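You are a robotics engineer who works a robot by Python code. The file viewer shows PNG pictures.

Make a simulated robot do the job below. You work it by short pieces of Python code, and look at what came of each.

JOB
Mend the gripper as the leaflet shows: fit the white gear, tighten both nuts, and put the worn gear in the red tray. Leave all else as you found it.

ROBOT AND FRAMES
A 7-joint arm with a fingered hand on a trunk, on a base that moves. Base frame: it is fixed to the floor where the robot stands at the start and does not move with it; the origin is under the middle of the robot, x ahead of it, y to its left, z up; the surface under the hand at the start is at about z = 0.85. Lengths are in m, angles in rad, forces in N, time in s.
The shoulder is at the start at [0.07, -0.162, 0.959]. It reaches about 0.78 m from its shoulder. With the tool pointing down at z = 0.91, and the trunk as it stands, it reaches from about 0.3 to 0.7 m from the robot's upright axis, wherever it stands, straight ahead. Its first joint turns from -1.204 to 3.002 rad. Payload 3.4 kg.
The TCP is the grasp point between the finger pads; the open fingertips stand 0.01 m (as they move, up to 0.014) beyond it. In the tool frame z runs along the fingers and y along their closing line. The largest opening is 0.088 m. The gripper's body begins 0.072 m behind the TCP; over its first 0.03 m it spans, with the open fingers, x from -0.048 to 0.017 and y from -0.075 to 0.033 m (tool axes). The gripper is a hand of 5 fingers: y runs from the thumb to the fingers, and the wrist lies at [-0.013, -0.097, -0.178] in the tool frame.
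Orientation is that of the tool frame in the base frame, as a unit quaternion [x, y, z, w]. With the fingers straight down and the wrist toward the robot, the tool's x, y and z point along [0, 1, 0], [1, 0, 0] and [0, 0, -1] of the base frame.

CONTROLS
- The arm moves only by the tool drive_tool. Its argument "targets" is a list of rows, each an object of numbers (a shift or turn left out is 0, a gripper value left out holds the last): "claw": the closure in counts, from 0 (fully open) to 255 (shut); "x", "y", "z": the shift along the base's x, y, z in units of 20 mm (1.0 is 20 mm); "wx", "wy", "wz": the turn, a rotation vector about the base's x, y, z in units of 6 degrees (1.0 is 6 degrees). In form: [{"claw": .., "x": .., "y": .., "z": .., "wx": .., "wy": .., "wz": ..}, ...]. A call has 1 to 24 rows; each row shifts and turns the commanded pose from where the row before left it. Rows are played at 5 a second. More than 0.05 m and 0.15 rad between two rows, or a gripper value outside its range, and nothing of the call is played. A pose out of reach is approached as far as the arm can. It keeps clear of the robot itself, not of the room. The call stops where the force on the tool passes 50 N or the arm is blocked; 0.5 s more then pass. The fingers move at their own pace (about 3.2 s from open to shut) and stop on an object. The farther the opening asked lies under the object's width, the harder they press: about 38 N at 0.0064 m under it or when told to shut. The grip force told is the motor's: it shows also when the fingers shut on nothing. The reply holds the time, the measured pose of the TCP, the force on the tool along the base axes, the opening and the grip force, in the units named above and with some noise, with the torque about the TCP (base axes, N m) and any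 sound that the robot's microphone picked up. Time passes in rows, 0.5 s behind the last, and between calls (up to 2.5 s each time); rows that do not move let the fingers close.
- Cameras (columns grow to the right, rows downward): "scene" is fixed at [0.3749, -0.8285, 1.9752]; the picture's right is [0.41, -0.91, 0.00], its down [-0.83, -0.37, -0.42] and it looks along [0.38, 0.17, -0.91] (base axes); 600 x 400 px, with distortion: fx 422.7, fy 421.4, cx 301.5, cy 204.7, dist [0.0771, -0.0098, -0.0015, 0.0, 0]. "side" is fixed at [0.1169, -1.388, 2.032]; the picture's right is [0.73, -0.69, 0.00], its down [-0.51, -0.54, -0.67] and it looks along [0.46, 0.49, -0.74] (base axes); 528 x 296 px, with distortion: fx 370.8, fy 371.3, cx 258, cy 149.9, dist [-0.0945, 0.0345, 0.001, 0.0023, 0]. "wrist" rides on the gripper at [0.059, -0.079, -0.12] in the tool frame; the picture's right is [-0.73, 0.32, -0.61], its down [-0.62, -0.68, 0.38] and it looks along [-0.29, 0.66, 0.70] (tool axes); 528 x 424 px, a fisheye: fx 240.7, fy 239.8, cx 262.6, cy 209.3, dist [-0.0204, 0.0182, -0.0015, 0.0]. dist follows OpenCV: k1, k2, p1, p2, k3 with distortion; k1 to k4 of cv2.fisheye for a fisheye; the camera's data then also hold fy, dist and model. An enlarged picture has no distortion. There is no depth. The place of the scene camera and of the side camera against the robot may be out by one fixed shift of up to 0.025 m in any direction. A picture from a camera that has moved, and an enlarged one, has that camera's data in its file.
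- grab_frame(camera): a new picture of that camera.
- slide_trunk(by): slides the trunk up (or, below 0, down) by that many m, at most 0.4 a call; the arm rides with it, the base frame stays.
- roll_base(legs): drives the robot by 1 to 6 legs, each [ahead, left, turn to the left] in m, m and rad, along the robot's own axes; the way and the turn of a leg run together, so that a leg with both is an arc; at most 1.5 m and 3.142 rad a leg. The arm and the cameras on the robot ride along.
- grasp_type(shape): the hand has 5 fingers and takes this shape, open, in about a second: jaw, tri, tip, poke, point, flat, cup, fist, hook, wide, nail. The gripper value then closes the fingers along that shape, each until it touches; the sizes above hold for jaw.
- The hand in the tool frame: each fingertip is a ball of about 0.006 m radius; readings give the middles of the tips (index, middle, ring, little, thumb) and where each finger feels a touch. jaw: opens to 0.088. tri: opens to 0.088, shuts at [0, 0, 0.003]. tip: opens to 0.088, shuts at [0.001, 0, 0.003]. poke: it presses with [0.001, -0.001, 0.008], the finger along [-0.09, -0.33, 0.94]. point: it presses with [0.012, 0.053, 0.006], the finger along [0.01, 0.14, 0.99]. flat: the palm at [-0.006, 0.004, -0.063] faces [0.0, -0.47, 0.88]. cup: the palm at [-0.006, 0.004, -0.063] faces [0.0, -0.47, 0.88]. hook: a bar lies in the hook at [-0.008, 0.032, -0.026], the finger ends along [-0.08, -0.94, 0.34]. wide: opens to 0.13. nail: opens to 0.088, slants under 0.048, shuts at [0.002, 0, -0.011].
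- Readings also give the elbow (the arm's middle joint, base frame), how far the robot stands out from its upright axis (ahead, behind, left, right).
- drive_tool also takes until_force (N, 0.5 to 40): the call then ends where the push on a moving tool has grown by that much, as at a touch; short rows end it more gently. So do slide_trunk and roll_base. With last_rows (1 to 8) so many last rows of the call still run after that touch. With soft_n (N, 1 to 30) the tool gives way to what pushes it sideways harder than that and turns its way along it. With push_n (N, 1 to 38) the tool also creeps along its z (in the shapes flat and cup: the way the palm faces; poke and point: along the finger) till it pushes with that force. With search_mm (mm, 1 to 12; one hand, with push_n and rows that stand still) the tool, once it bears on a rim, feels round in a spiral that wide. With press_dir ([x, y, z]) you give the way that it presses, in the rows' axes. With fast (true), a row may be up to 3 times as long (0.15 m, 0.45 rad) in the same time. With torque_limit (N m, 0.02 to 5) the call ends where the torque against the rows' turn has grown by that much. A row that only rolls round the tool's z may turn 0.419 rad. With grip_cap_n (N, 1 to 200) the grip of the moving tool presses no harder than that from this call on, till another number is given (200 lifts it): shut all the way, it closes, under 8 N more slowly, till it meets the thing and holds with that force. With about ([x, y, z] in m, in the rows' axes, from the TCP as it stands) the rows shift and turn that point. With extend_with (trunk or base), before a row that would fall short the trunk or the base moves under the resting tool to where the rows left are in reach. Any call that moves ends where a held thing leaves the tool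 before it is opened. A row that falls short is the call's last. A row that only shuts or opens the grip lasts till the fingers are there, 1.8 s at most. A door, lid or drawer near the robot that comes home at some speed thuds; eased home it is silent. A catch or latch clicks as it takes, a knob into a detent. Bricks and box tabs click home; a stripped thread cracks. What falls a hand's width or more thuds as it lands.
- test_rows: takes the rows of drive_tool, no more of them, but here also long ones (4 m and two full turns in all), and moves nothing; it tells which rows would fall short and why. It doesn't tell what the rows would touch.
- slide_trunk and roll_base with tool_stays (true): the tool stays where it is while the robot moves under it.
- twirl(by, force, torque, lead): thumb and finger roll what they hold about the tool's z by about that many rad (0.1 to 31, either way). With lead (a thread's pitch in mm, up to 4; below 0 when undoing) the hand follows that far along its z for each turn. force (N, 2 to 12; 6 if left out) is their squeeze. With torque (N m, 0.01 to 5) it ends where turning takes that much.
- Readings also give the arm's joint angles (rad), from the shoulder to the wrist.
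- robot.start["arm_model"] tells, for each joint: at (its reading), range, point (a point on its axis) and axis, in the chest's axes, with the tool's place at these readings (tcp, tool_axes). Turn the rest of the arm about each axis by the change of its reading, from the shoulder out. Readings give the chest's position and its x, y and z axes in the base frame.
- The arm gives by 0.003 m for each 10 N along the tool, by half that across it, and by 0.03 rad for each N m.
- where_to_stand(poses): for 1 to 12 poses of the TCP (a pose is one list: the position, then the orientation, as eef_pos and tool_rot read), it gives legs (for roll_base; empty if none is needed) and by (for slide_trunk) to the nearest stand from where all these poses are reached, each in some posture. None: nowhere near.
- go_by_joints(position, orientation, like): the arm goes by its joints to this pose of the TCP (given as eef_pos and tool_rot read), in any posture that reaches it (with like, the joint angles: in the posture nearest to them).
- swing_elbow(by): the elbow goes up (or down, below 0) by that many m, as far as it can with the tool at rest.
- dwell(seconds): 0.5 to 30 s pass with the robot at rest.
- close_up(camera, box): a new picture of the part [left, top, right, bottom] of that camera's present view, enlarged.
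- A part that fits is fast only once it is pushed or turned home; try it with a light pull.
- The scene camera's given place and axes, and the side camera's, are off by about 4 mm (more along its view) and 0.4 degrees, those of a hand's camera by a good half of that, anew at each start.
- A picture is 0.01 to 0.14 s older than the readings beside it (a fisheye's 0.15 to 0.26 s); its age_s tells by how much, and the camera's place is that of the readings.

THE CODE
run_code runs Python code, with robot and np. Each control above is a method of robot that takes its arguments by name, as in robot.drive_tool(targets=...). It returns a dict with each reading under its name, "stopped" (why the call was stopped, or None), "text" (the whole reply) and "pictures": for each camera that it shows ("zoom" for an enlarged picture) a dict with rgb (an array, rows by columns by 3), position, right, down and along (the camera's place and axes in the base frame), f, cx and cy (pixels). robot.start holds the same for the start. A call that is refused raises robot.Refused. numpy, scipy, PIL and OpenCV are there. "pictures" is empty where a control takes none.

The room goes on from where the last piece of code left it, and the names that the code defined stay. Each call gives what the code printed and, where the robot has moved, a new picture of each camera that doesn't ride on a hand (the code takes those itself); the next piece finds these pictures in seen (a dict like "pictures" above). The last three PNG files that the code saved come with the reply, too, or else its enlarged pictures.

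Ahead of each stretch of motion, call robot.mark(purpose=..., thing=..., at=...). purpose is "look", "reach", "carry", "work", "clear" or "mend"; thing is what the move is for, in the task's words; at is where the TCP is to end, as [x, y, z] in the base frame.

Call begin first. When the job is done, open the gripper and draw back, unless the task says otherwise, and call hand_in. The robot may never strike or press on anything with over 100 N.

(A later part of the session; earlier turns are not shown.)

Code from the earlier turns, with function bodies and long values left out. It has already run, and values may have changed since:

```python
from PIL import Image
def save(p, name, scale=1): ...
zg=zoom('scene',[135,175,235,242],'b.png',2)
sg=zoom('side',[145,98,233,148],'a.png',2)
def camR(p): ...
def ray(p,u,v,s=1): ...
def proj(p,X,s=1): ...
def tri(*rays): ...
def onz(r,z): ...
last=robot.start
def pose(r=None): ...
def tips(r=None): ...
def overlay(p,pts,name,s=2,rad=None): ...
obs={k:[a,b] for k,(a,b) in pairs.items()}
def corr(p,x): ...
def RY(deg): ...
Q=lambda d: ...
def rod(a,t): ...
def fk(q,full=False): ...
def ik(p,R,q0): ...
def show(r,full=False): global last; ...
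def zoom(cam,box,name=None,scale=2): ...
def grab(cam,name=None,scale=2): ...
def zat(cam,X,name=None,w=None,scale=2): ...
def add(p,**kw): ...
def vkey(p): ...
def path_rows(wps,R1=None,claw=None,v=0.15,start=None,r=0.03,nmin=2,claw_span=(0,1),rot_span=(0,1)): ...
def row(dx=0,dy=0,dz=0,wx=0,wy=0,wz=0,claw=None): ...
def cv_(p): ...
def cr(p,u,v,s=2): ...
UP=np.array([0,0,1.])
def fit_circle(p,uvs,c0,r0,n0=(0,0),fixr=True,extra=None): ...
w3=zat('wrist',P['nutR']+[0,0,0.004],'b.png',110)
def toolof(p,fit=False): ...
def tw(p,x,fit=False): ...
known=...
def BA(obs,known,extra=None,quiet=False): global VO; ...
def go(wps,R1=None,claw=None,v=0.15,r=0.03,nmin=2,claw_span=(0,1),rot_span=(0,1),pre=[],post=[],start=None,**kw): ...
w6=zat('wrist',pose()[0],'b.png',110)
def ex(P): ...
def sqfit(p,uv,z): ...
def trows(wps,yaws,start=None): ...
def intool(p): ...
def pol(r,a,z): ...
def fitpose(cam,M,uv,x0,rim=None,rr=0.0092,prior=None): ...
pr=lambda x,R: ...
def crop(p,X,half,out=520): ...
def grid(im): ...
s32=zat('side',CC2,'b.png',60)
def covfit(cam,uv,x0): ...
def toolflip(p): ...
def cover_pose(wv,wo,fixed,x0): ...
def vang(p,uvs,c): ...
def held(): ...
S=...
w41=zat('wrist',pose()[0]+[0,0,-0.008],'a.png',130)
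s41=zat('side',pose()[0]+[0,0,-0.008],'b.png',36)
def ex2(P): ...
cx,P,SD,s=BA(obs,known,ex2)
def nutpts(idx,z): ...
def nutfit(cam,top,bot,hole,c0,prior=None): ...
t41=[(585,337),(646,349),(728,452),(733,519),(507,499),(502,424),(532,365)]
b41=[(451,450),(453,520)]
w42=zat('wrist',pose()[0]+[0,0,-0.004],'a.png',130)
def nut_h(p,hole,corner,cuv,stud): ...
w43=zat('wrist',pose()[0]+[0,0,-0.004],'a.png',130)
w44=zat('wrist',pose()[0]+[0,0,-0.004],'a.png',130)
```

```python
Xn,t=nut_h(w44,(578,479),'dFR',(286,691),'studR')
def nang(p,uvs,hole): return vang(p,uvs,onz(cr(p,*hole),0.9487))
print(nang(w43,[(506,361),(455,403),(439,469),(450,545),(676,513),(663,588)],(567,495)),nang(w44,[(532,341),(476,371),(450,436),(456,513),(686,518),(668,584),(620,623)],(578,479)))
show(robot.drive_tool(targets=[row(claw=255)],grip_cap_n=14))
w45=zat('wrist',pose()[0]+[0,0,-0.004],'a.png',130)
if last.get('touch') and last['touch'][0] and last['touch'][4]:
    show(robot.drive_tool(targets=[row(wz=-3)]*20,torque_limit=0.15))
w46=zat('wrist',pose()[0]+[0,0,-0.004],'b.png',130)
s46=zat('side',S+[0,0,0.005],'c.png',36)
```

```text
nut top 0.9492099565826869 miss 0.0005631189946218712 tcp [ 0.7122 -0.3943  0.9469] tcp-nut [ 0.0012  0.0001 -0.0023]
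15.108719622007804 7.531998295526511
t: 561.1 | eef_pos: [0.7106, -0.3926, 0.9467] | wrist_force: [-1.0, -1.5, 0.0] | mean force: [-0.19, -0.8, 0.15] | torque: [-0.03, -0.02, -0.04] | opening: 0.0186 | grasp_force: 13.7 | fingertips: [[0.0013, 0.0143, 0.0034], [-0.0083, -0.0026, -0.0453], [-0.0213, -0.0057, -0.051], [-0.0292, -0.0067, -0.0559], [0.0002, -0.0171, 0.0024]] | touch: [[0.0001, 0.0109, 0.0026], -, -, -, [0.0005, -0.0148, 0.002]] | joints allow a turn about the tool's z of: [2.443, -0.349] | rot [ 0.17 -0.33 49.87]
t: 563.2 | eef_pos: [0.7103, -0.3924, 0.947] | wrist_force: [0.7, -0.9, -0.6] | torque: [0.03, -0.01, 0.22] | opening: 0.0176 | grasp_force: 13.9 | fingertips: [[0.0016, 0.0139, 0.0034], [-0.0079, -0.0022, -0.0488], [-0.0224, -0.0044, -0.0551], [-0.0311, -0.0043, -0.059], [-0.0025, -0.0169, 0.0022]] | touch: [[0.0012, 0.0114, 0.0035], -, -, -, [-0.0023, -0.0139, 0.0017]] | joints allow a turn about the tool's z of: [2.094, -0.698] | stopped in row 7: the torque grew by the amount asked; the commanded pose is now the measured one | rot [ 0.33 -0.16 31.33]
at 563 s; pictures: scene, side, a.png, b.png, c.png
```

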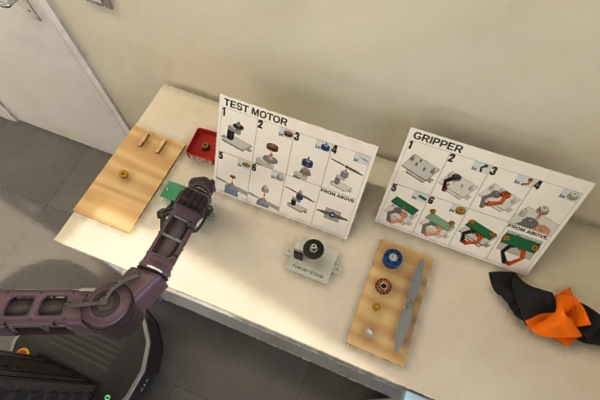

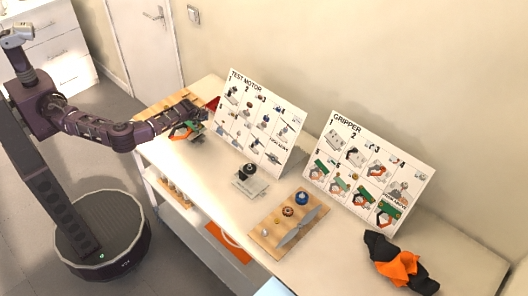

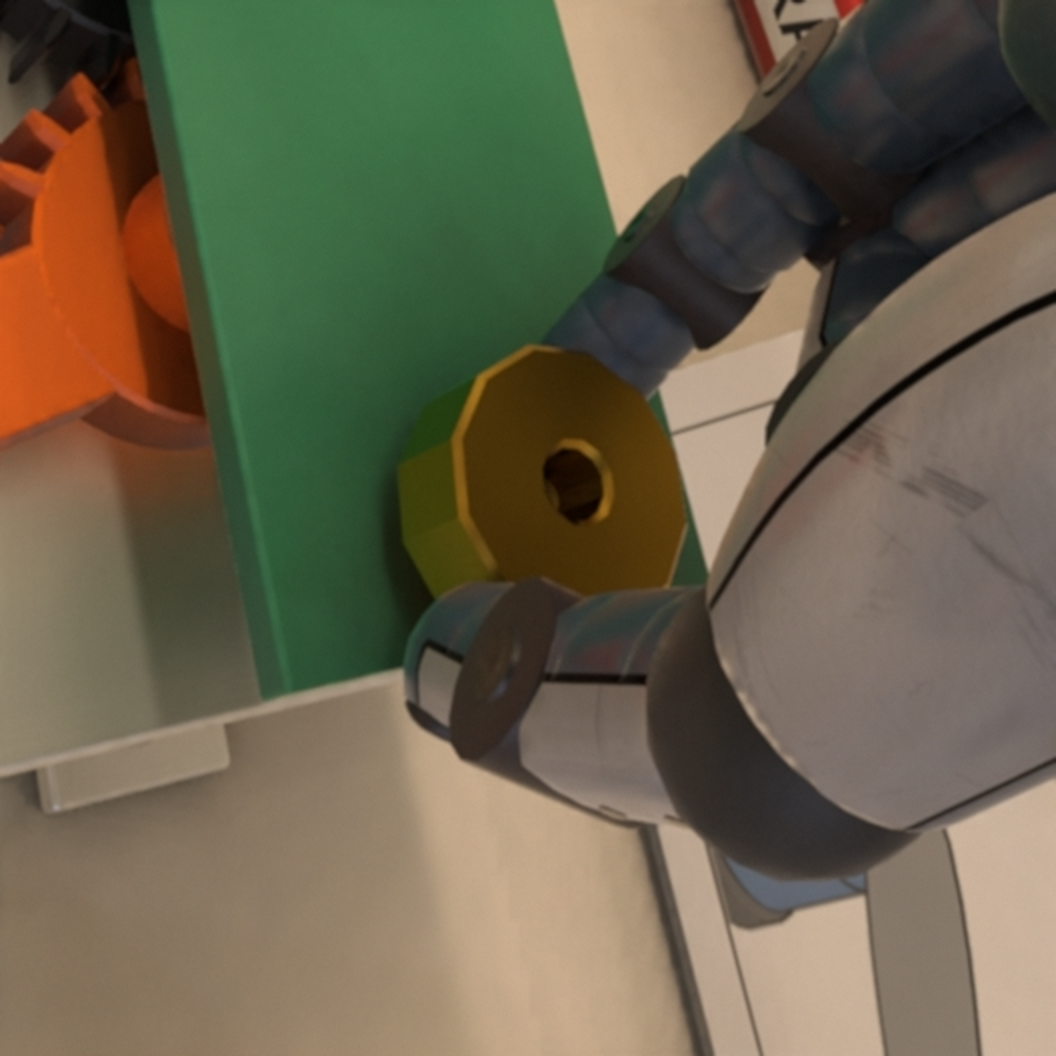

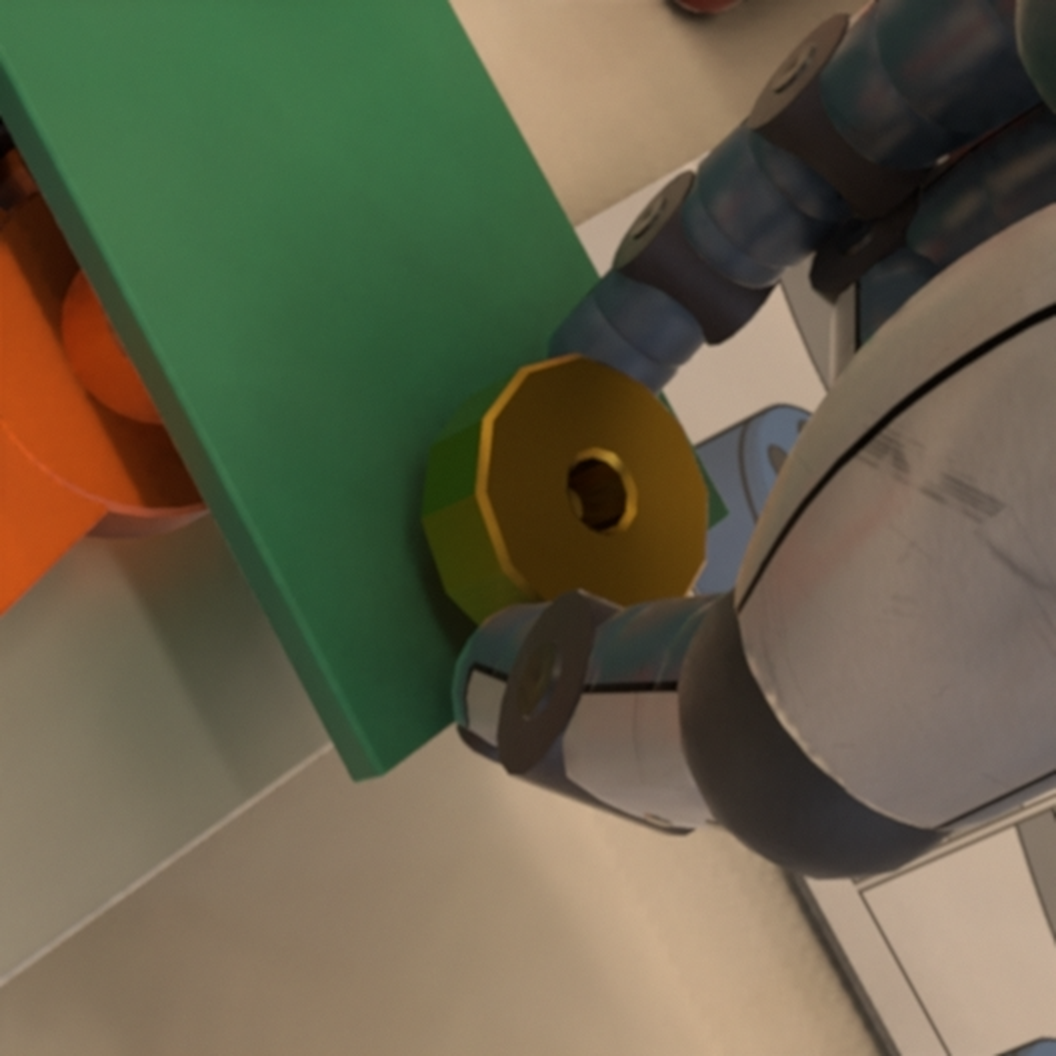

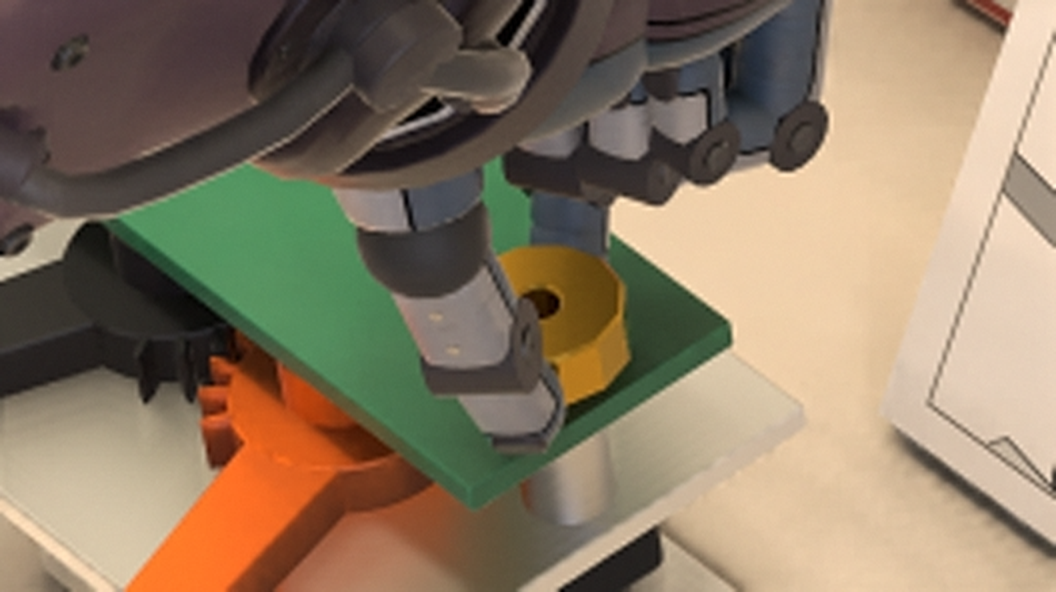

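```python
nut_h(w46,(602,490),'dFR',(382,775),'studR')
print(nang(w46,[(576,353),(520,367),(481,421),(475,497),(504,574),(708,490),(705,563)],(602,490)))
robot.mark(purpose='clear',thing='right nut',at=[S[0],S[1],0.98])
show(robot.drive_tool(targets=[row(claw=150)]))
N=P['nut1'].copy()
robot.mark(purpose='reach',thing='left nut',at=[N[0],N[1],0.871])
p=pose()[0]
go([[p[0],p[1],1.0],[N[0],N[1],0.985],[N[0],N[1],0.90]],RY(13.5),v=0.12,r=0.03,rot_span=(0.15,0.9),post=[row()])
w47=zat('wrist',N,'a.png',110)
z47=zoom('scene',[135,175,235,242],'b.png'); s47=zoom('side',[145,98,233,148],None)
Xc=P['nutR']+[0,0,-0.005]
Image.fromarray(np.vstack([np.hstack([grid(crop(p,Xc,0.022)) for p in (zg,z47)]),np.hstack([grid(crop(p,Xc,0.022)) for p in (sg,s47)])])).save('c.png')
```

```text
nut top 0.9493361369728853 miss 0.0004822968442185516 tcp [ 0.711  -0.394   0.9477] tcp-nut [ 0.0001  0.0004 -0.0017]
7.508571063165605
t: 564.4 | eef_pos: [0.7104, -0.3922, 0.9472] | wrist_force: [-0.8, 0.0, -0.6] | mean force: [-0.2, -0.35, -0.31] | torque: [0.0, -0.01, 0.02] | opening: 0.036 | grasp_force: 0.0 | fingertips: [[-0.0012, 0.0241, 0.0039], [-0.0084, -0.0041, -0.0416], [-0.0212, -0.0047, -0.0503], [-0.0308, -0.007, -0.0557], [-0.0002, -0.0254, 0.0024]] | joints allow a turn about the tool's z of: [2.094, -0.698] | rot [ 0.33 -0.16 31.02]
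t: 568.1 | eef_pos: [0.7196, -0.1114, 0.9] | wrist_force: [-0.3, -0.5, -0.4] | torque: [0.01, 0.01, 0.03] | opening: 0.036 | grasp_force: 0.2 | fingertips: [[-0.0012, 0.0241, 0.0039], [-0.0075, -0.0027, -0.04], [-0.021, -0.0042, -0.0457], [-0.0303, -0.0068, -0.052], [-0.0002, -0.0254, 0.0024]] | joints allow a turn about the tool's z of: [1.92, -0.524] | rot [ 0.    0.16 13.65]
at 568 s; pictures: scene, side, a.png, b.png, c.png
```

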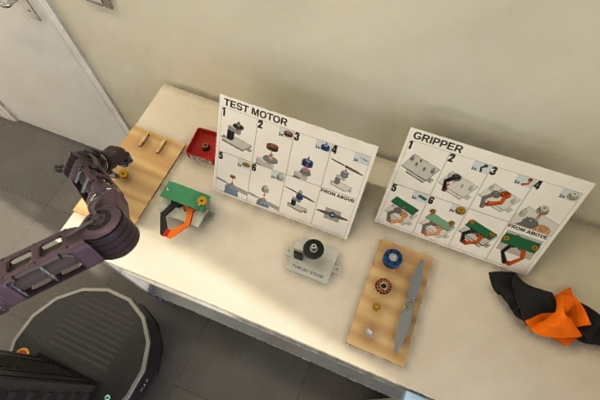

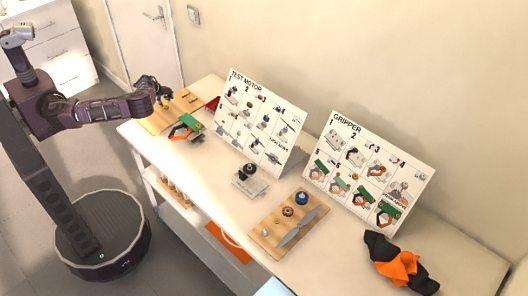

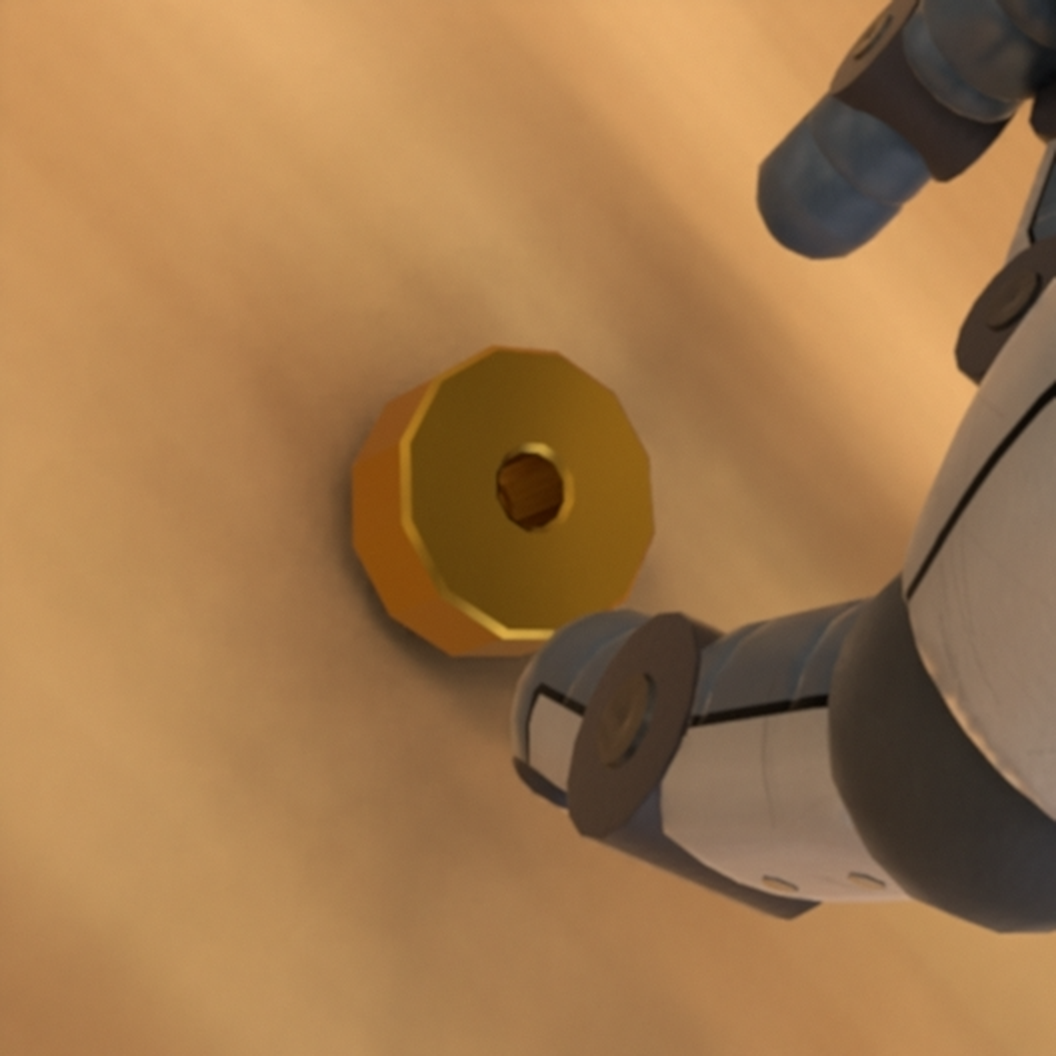

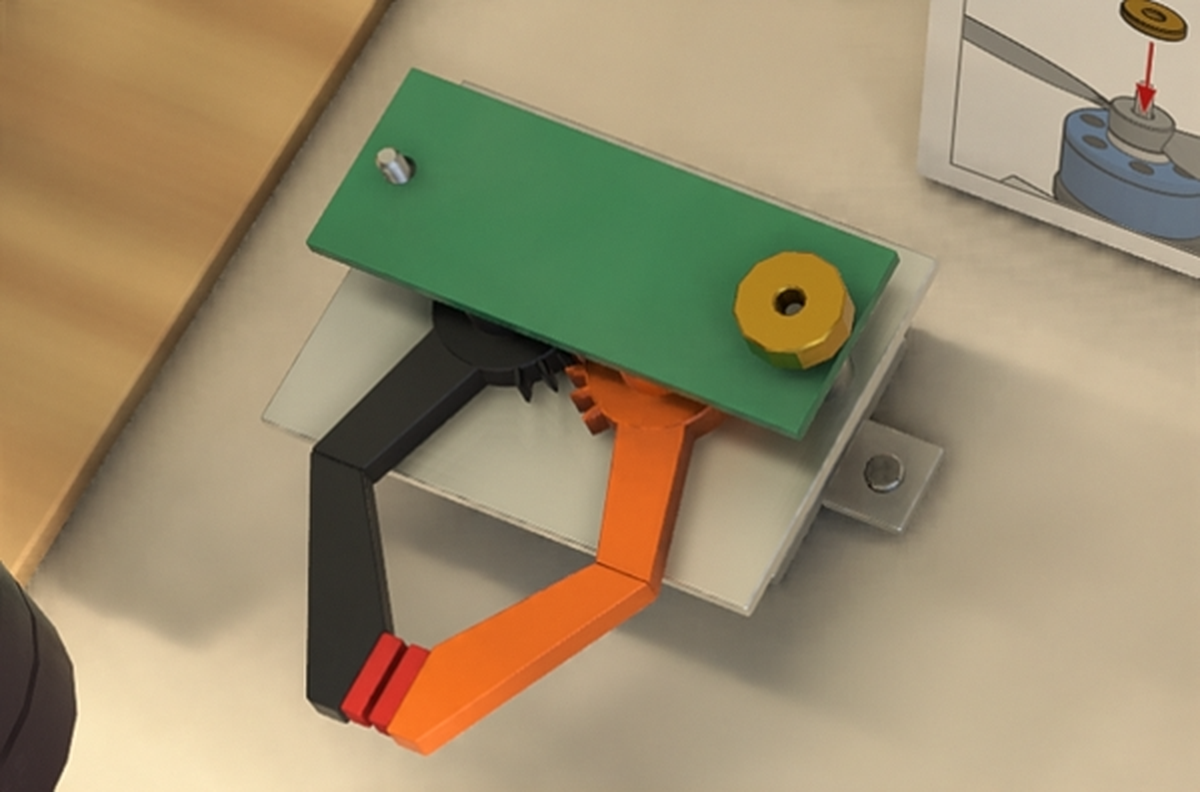

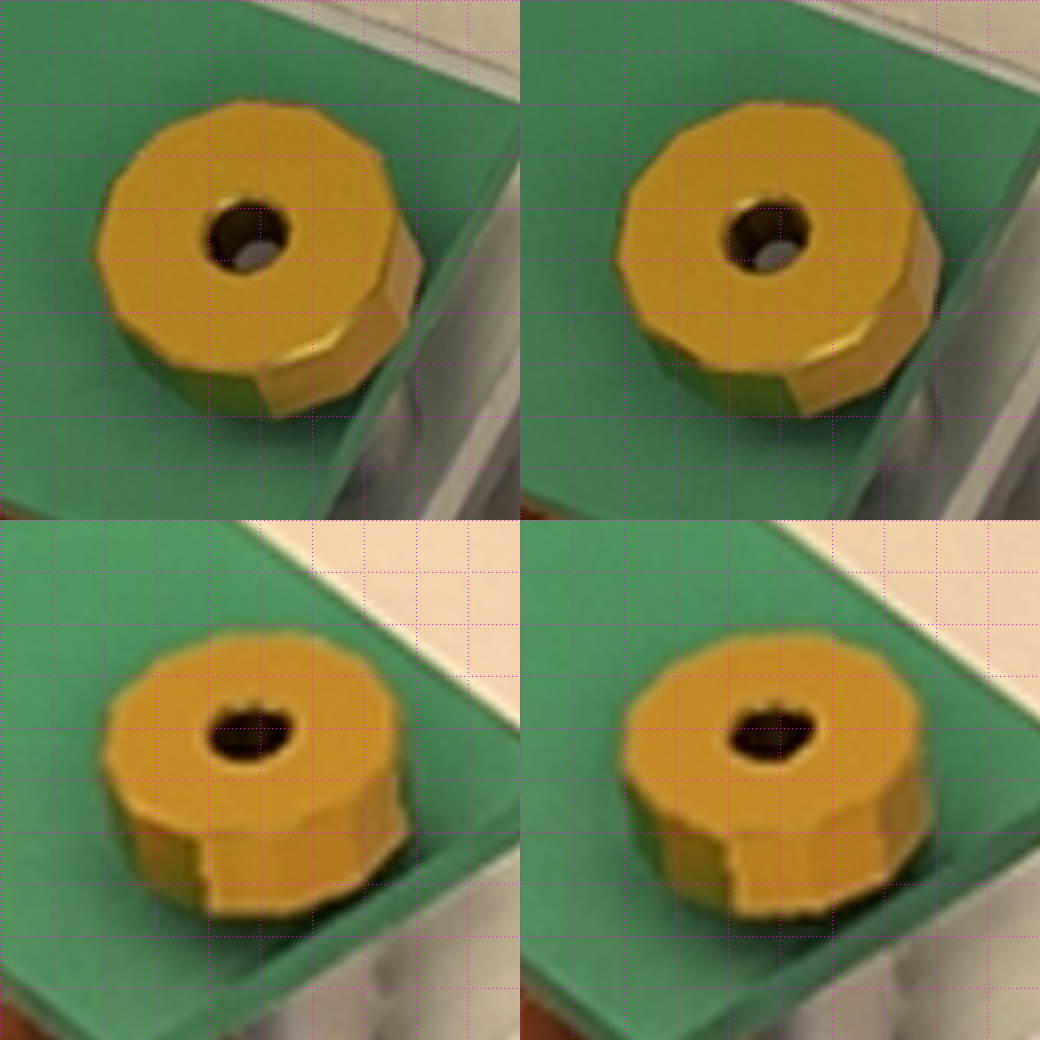

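```python
add(w47,nut1=(535,487,2)); add(s32,nut1=(134,493))
cx,P,SD,s=BA(obs,known,ex2)
N=P['nut1'].copy()
va=vang(w47,[(496,346),(559,351),(615,392),(650,458),(655,531),(502,638),(439,590),(402,520),(399,441),(434,379)],onz(cr(w47,535,487),N[2])); va=(va-15)%30+15; print(N,va)
t,R=toolof(w47,True); print(t); t=0.5*t+0.5*pose()[0]
go([N+RY(va-15).apply([0,0.0007,0])+[0,0,-0.002]],RY(va-15),v=0.035,start=(t,R))
show(robot.drive_tool(targets=[row(claw=255),row()],grip_cap_n=8))
w48=zat('wrist',N,'c.png',110)
def held(): 
    t=last.get('touch'); return t and t[0] and t[4] and 0.015<last['opening']<0.027 and 0<t[0][2]<0.006 and 0<t[4][2]<0.006
if held():
    S=P['studL'].copy()
    robot.mark(purpose='carry',thing='left nut',at=[S[0],S[1],0.951])
    p=pose()[0]; T=S+RY(55).apply([0,0.001,0])
    go([[p[0],p[1],0.99],[T[0],T[1],1.0],[T[0],T[1],0.964]],RY(55),v=0.09,r=0.03,rot_span=(0.12,0.88),post=[row(),row()])
w49=zat('wrist',pose()[0]+[0,0,-0.008],'a.png',130)
s49=zat('side',pose()[0]+[0,0,-0.008],'b.png',36)
```

```text
outlier bFR side (478, 543) [-2.2456 -1.638 ]
outlier dFL scene (235, 404) [0.2173 2.7246]
outlier known wrist (610, 300) [-2.4371  0.9662]
outlier known wrist (739, 204) [0.3651 4.5434]
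[ 0.7183 -0.1106  0.873 ] 29.602764262579246
[ 0.7197 -0.1131  0.9003]
t: 569.4 | eef_pos: [0.7178, -0.1081, 0.8707] | wrist_force: [0.6, 0.0, 1.0] | torque: [-0.01, -0.01, -0.02] | opening: 0.036 | grasp_force: 0.1 | fingertips: [[-0.0012, 0.0241, 0.0039], [-0.0075, -0.0027, -0.04], [-0.021, -0.0042, -0.0457], [-0.0303, -0.0068, -0.052], [-0.0002, -0.0254, 0.0024]] | joints allow a turn about the tool's z of: [1.92, -0.524] | rot [ 0.16  0.32 14.54]
t: 571.1 | eef_pos: [0.7178, -0.1082, 0.8707] | wrist_force: [1.2, -0.8, -0.6] | mean force: [-0.2, 0.09, 0.06] | torque: [-0.03, 0.0, 0.0] | opening: 0.021 | grasp_force: 7.6 | fingertips: [[0.0011, 0.0156, 0.0036], [-0.0073, -0.0026, -0.0461], [-0.0208, -0.0064, -0.0514], [-0.0301, -0.0065, -0.0566], [0.0005, -0.0183, 0.0022]] | touch: [[-0.0003, 0.0111, 0.0032], -, -, -, [0.0002, -0.014, 0.0018]] | joints allow a turn about the tool's z of: [1.92, -0.524] | rot [ 0.16  0.32 14.54]
t: 575.3 | eef_pos: [0.7079, -0.2897, 0.9647] | wrist_force: [-0.6, 0.1, -1.5] | mean force: [0.19, 0.1, -0.6] | torque: [0.02, 0.02, -0.01] | opening: 0.0211 | grasp_force: 8.2 | fingertips: [[0.0001, 0.0148, 0.0032], [-0.0069, -0.0019, -0.0487], [-0.0211, -0.0041, -0.055], [-0.0311, -0.0043, -0.0591], [0.0013, -0.0185, 0.0015]] | touch: [[-0.0005, 0.0127, 0.0032], -, -, -, [0.001, -0.0135, 0.002]] | joints allow a turn about the tool's z of: [2.443, -0.698] | rot [-0.17 -0.34 54.98]
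at 575 s; pictures: scene, side, c.png, a.png, b.png
```

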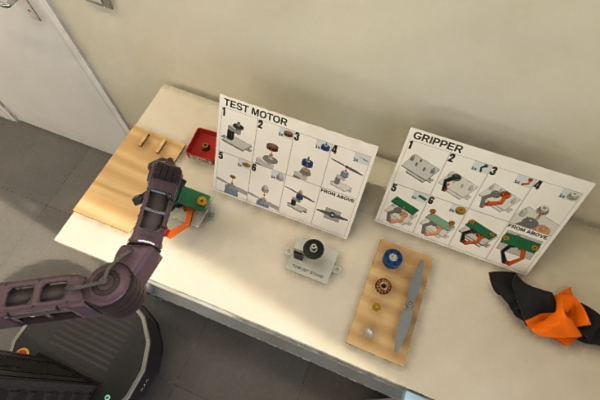

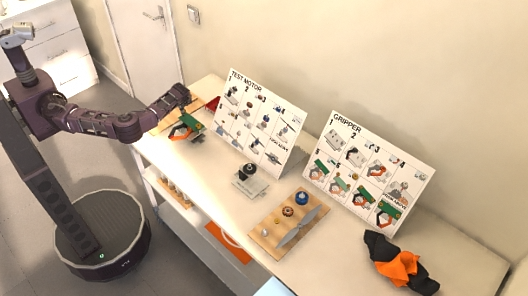

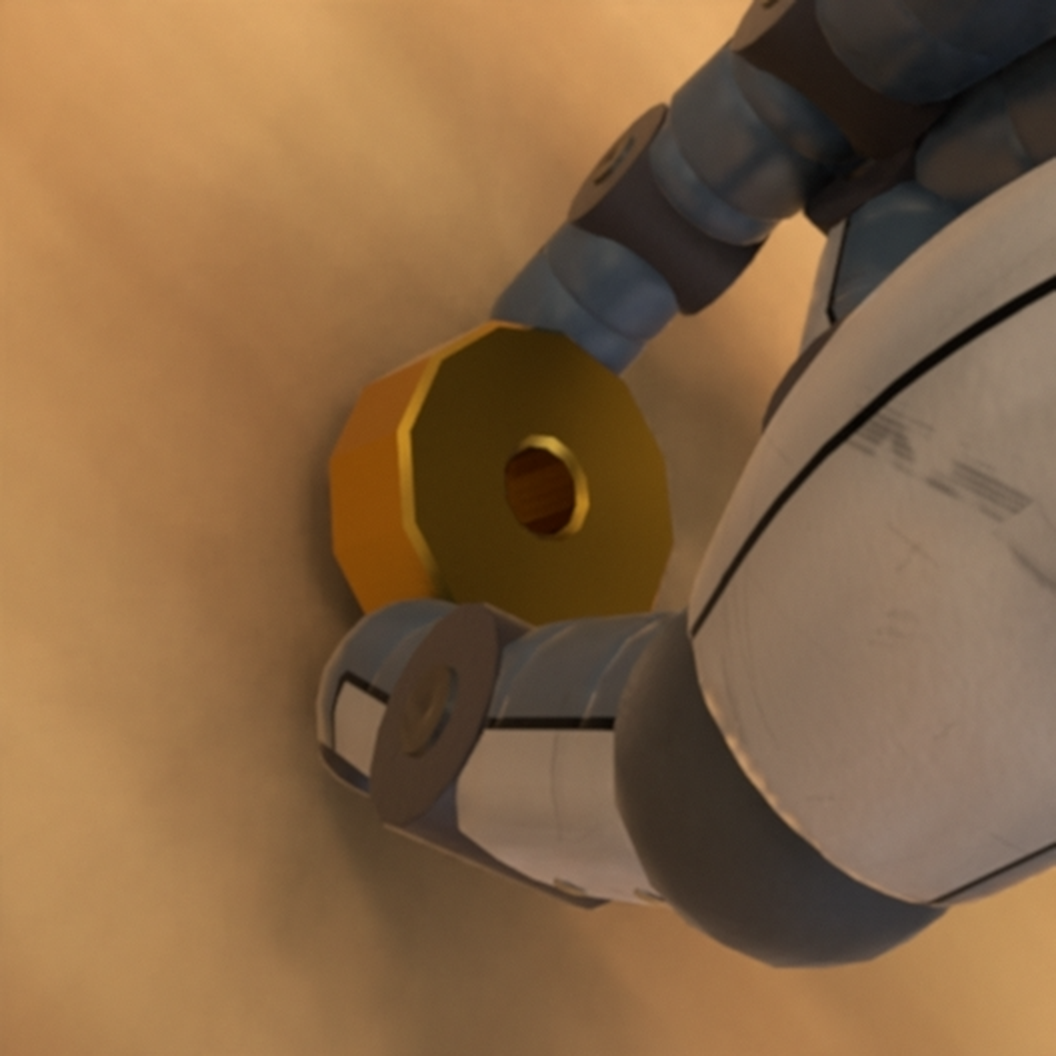

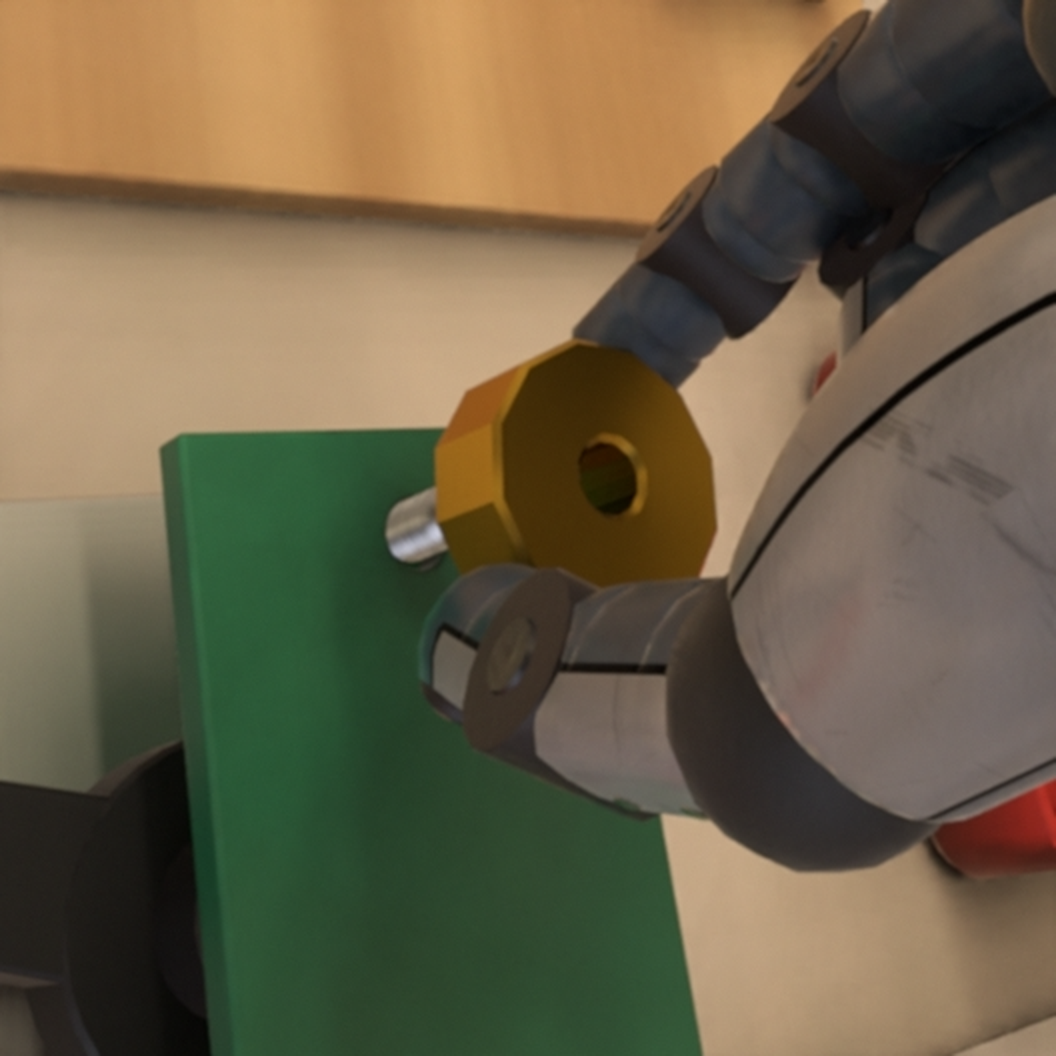

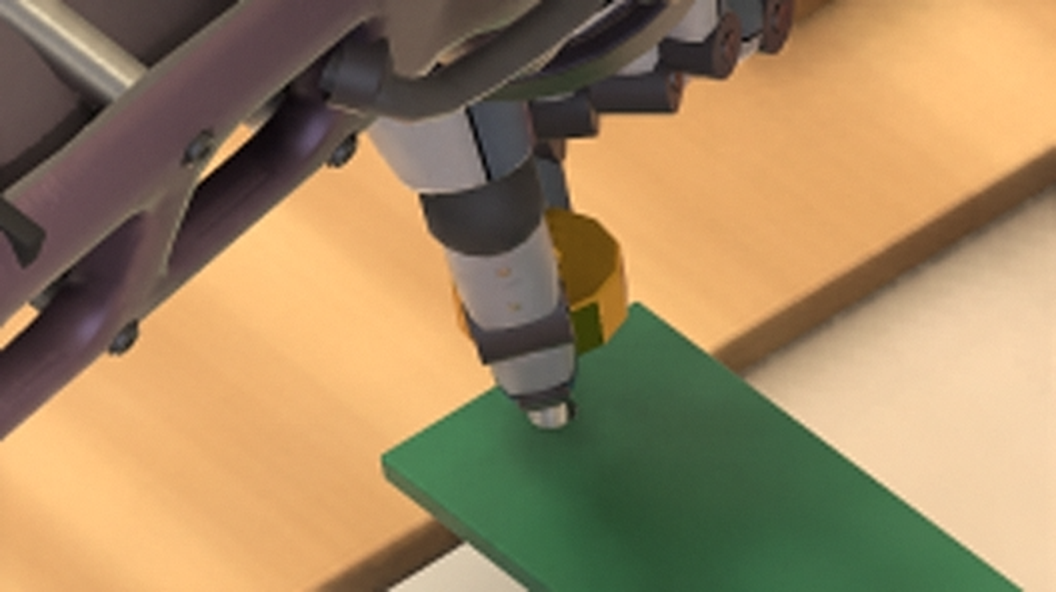

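```python
add(w49,dFL=(181,433,2))
cx,P,SD,s=BA(obs,known,ex2)
t49=[(574,339),(631,350),(712,458),(717,524),(494,502),(493,421),(525,366)]; b49=[(434,447),(436,520),(467,390)]
nutfit(toolflip(w49),t49,b49,(613,474),[0,0,0.002])
def sil(sv,l,r_,top):
    def f(x,R):
        uv=proj(cv_(sv),x[:3]+R.apply(nutpts(range(12),-0.0004)+nutpts(range(12),-0.01)),2)
        return [((uv[:,0].min()+uv[:,0].max())/2-(l+r_)/2)/0.3,(uv[:,1].min()-top)/1.5]
    return f
x,Rn=nutfit(cv_(w41),t41,b41,(628,472),[0,0,0.964],prior=sil(s41,470,651,202)); print('ref',x[:3]+Rn.apply([0,0,-0.014])-P['studR'],x[:3]-P['studR'])
t,Rt=toolof(w49,True); print(t)
x,Rn=nutfit(cv_(w49),t49,b49,(613,474),[0,0,0.966],prior=sil(s49,452,628,210)); Bt=x[:3]+Rn.apply([0,0,-0.014]); print('now',Bt-P['studL'],x[:3]-P['studL'],Rt.inv().apply(x[:3]-t),sil(s49,452,628,210)(x,Rn))
overlay(cv_(s49),np.r_[x[:3]+Rn.apply(nutpts(range(12),-0.0004)+nutpts(range(12),-0.01)),[P['studL'],P['studL']-[0,0,0.008],P['dFL'],P['dBL']]],'a.png')
```

```text
outlier bFR side (478, 543) [-2.2472 -1.6335]
outlier dFL scene (235, 404) [0.2494 2.5601]
outlier known wrist (610, 300) [-2.4229  0.9858]
outlier known wrist (739, 204) [0.3784 4.5626]
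top [ 0.0014 -0.0014 -0.0002] [0.0002 0.0002 0.0004] ang [ 1.2329 -1.8158 43.7419] 2.5650899530054403
top [ 0.7111 -0.3943  0.9639] [0.0001 0.     0.0001] ang [ 0.757  -1.01   94.3656] 4.0619271116222535
ref [0.0003 0.0001 0.0066] [ 0.0001 -0.0001  0.0206]
[ 0.7071 -0.2906  0.9646]
top [ 0.7085 -0.2905  0.965 ] [0.0001 0.     0.0001] ang [ 2.1622 -0.0664 98.7736] 2.489359255001659
now [ 0.0015 -0.0018  0.008 ] [ 0.0015 -0.0024  0.022 ] [-0.001   0.001  -0.0005] [np.float64(0.34825228470481306), np.float64(0.48338454211958987)]
at 575 s; pictures: a.png
```

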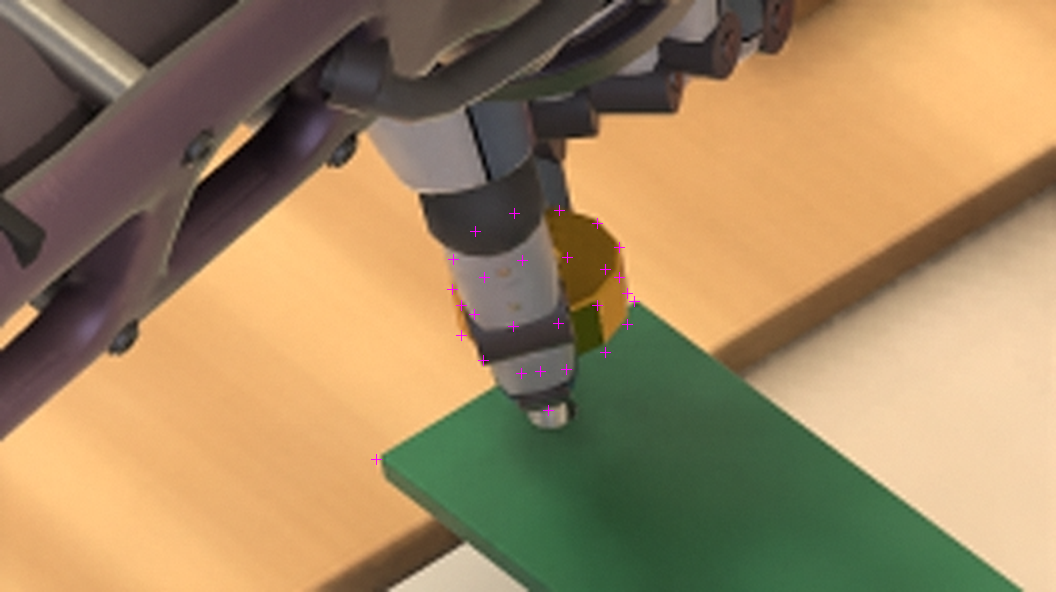

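```python
print(proj(cv_(w49),[P['studL'],P['studL']-[0,0,0.008]],2))
ab=Bt-t
show(robot.drive_tool(targets=[row(-0.0014/3,0.0019/3,-0.0055/3,-1.6/3,0,0)]*3+[row()],about=[float(a) for a in ab]))
w50=zat('wrist',pose()[0]+[0,0,-0.008],'a.png',130)
s50=zat('side',pose()[0]+[0,0,-0.008],'b.png',36)
```

```text
[[462.7214 506.6157]
 [420.2568 524.9412]]
t: 576.2 | eef_pos: [0.706, -0.2868, 0.958] | wrist_force: [-0.5, 0.2, -0.5] | torque: [0.01, 0.01, 0.01] | opening: 0.0211 | grasp_force: 7.9 | fingertips: [[0.0001, 0.0148, 0.0032], [-0.0069, -0.0019, -0.0487], [-0.0211, -0.0041, -0.055], [-0.0311, -0.0043, -0.0591], [0.0013, -0.0185, 0.0015]] | touch: [[-0.0002, 0.0122, 0.0031], -, -, -, [0.001, -0.0128, 0.0022]] | joints allow a turn about the tool's z of: [2.443, -0.698] | rot [-1.43  0.42 55.08]
at 576 s; pictures: scene, side, a.png, b.png
```

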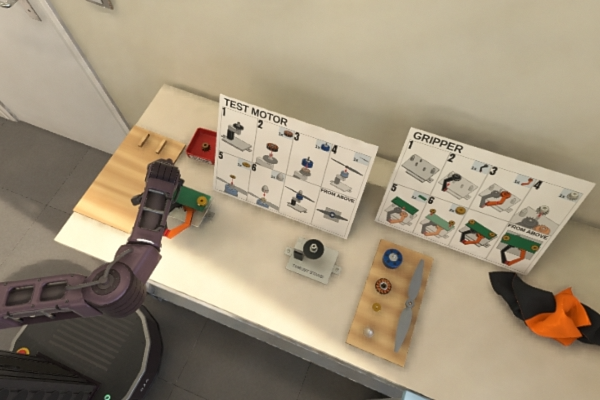

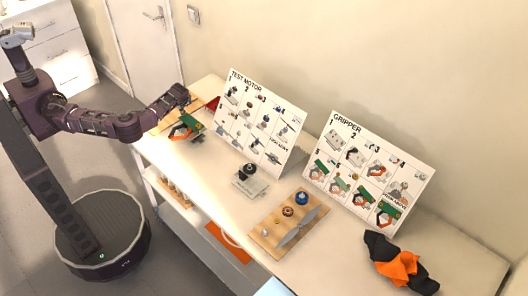

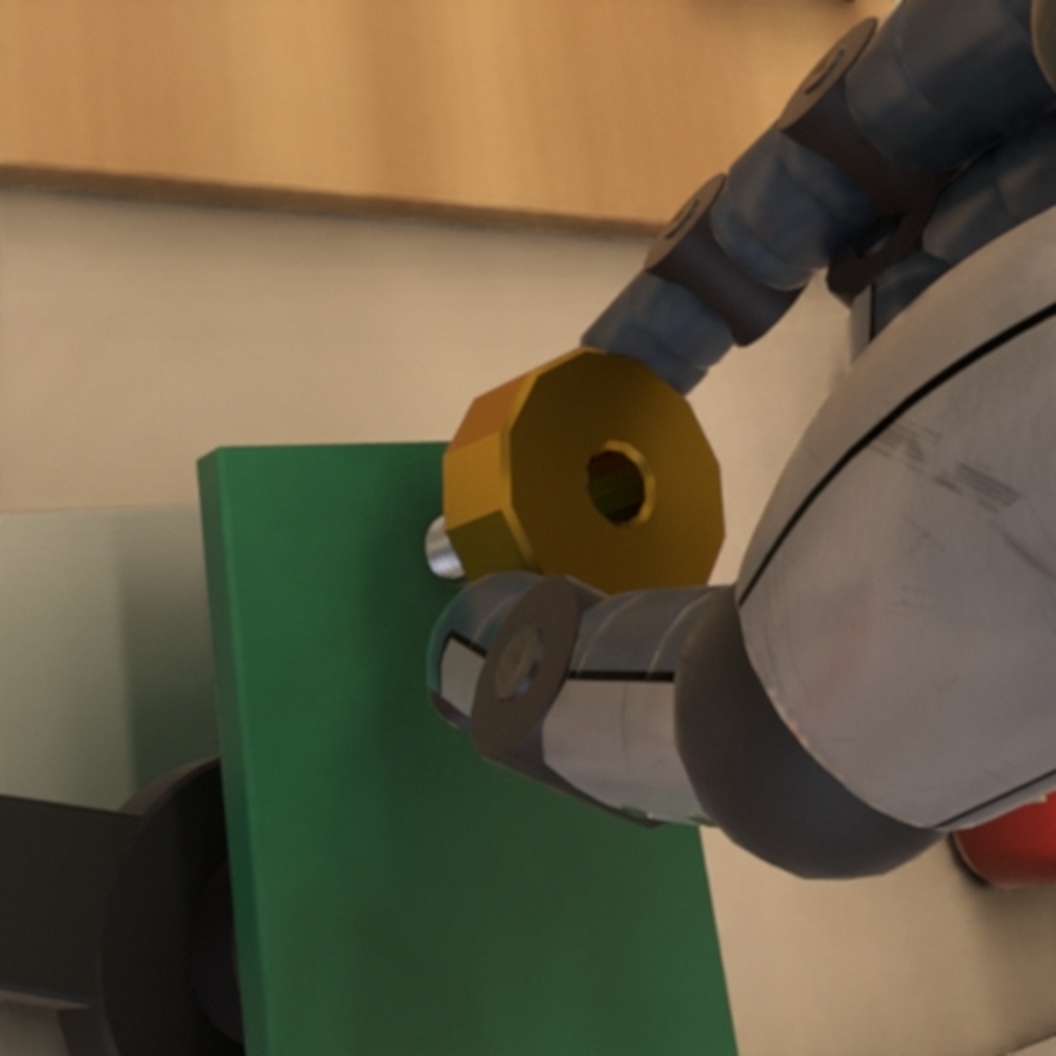

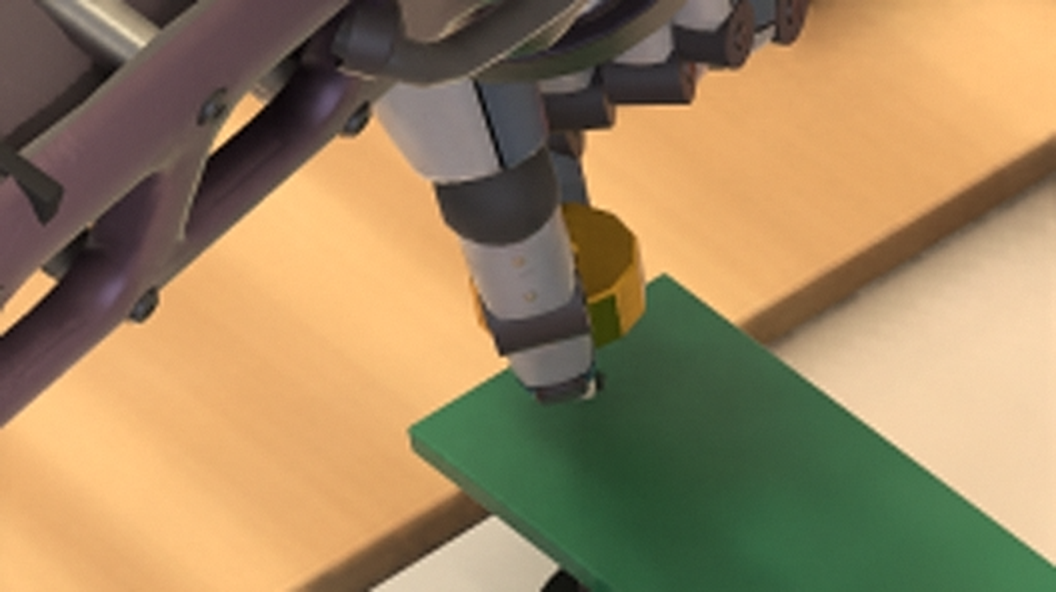

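```python
add(w50,dFL=(219,446,2))
cx,P,SD,s=BA(obs,known,ex2)
t50=[(582,347),(639,358),(719,466),(724,532),(502,510),(501,429),(533,374)]; b50=[(442,456),(444,529),(475,398)]
x,Rn=nutfit(cv_(w50),t50,b50,(621,482),[0,0,0.96],prior=sil(s50,470,646,202)); Bt=x[:3]+Rn.apply([0,0,-0.014]); e=Bt-P['studL']; print('now',e,x[:3]-P['studL'])
if np.linalg.norm(e[:2])<0.0015:
    robot.mark(purpose='work',thing='left nut',at=[S[0],S[1],0.947])
    show(robot.drive_tool(targets=[row(-e[0]*0.4,-e[1]*0.4,-0.0008)]*2+[row(dz=-0.001)]*10,until_force=2.5))
    w51=zat('wrist',pose()[0]+[0,0,-0.004],'a.png',130)
    s51=zat('side',S+[0,0,0.005],'b.png',36)
```

```text
outlier bFR side (478, 543) [-2.2456 -1.6403]
outlier dFL scene (235, 404) [0.2453 2.86  ]
outlier known wrist (610, 300) [-2.4508  0.9613]
outlier known wrist (739, 204) [0.3527 4.5384]
top [ 0.7075 -0.2882  0.9601] [0.0001 0.     0.0001] ang [ 0.837   0.9127 99.0095] 3.3824310137973725
now [0.0003 0.0002 0.0031] [ 0.0005 -0.0001  0.0171]
t: 579.0 | eef_pos: [0.7058, -0.2865, 0.9511] | wrist_force: [-0.7, -0.3, -0.5] | torque: [-0.01, -0.01, 0.0] | opening: 0.0211 | grasp_force: 8.0 | fingertips: [[0.0001, 0.0148, 0.0032], [-0.0069, -0.0019, -0.0487], [-0.0211, -0.0041, -0.055], [-0.0311, -0.0043, -0.0591], [0.0002, -0.0178, 0.0017]] | touch: [[-0.0003, 0.0108, 0.0037], -, -, -, [0.0001, -0.0141, 0.0016]] | joints allow a turn about the tool's z of: [2.443, -0.698] | stopped in row 11: the force on the tool changed by as much as was asked; the commanded pose now lies on the row's line, as far along as the tool got | rot [-1.26  0.25 55.19]
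at 579 s; pictures: scene, side, a.png, b.png
```

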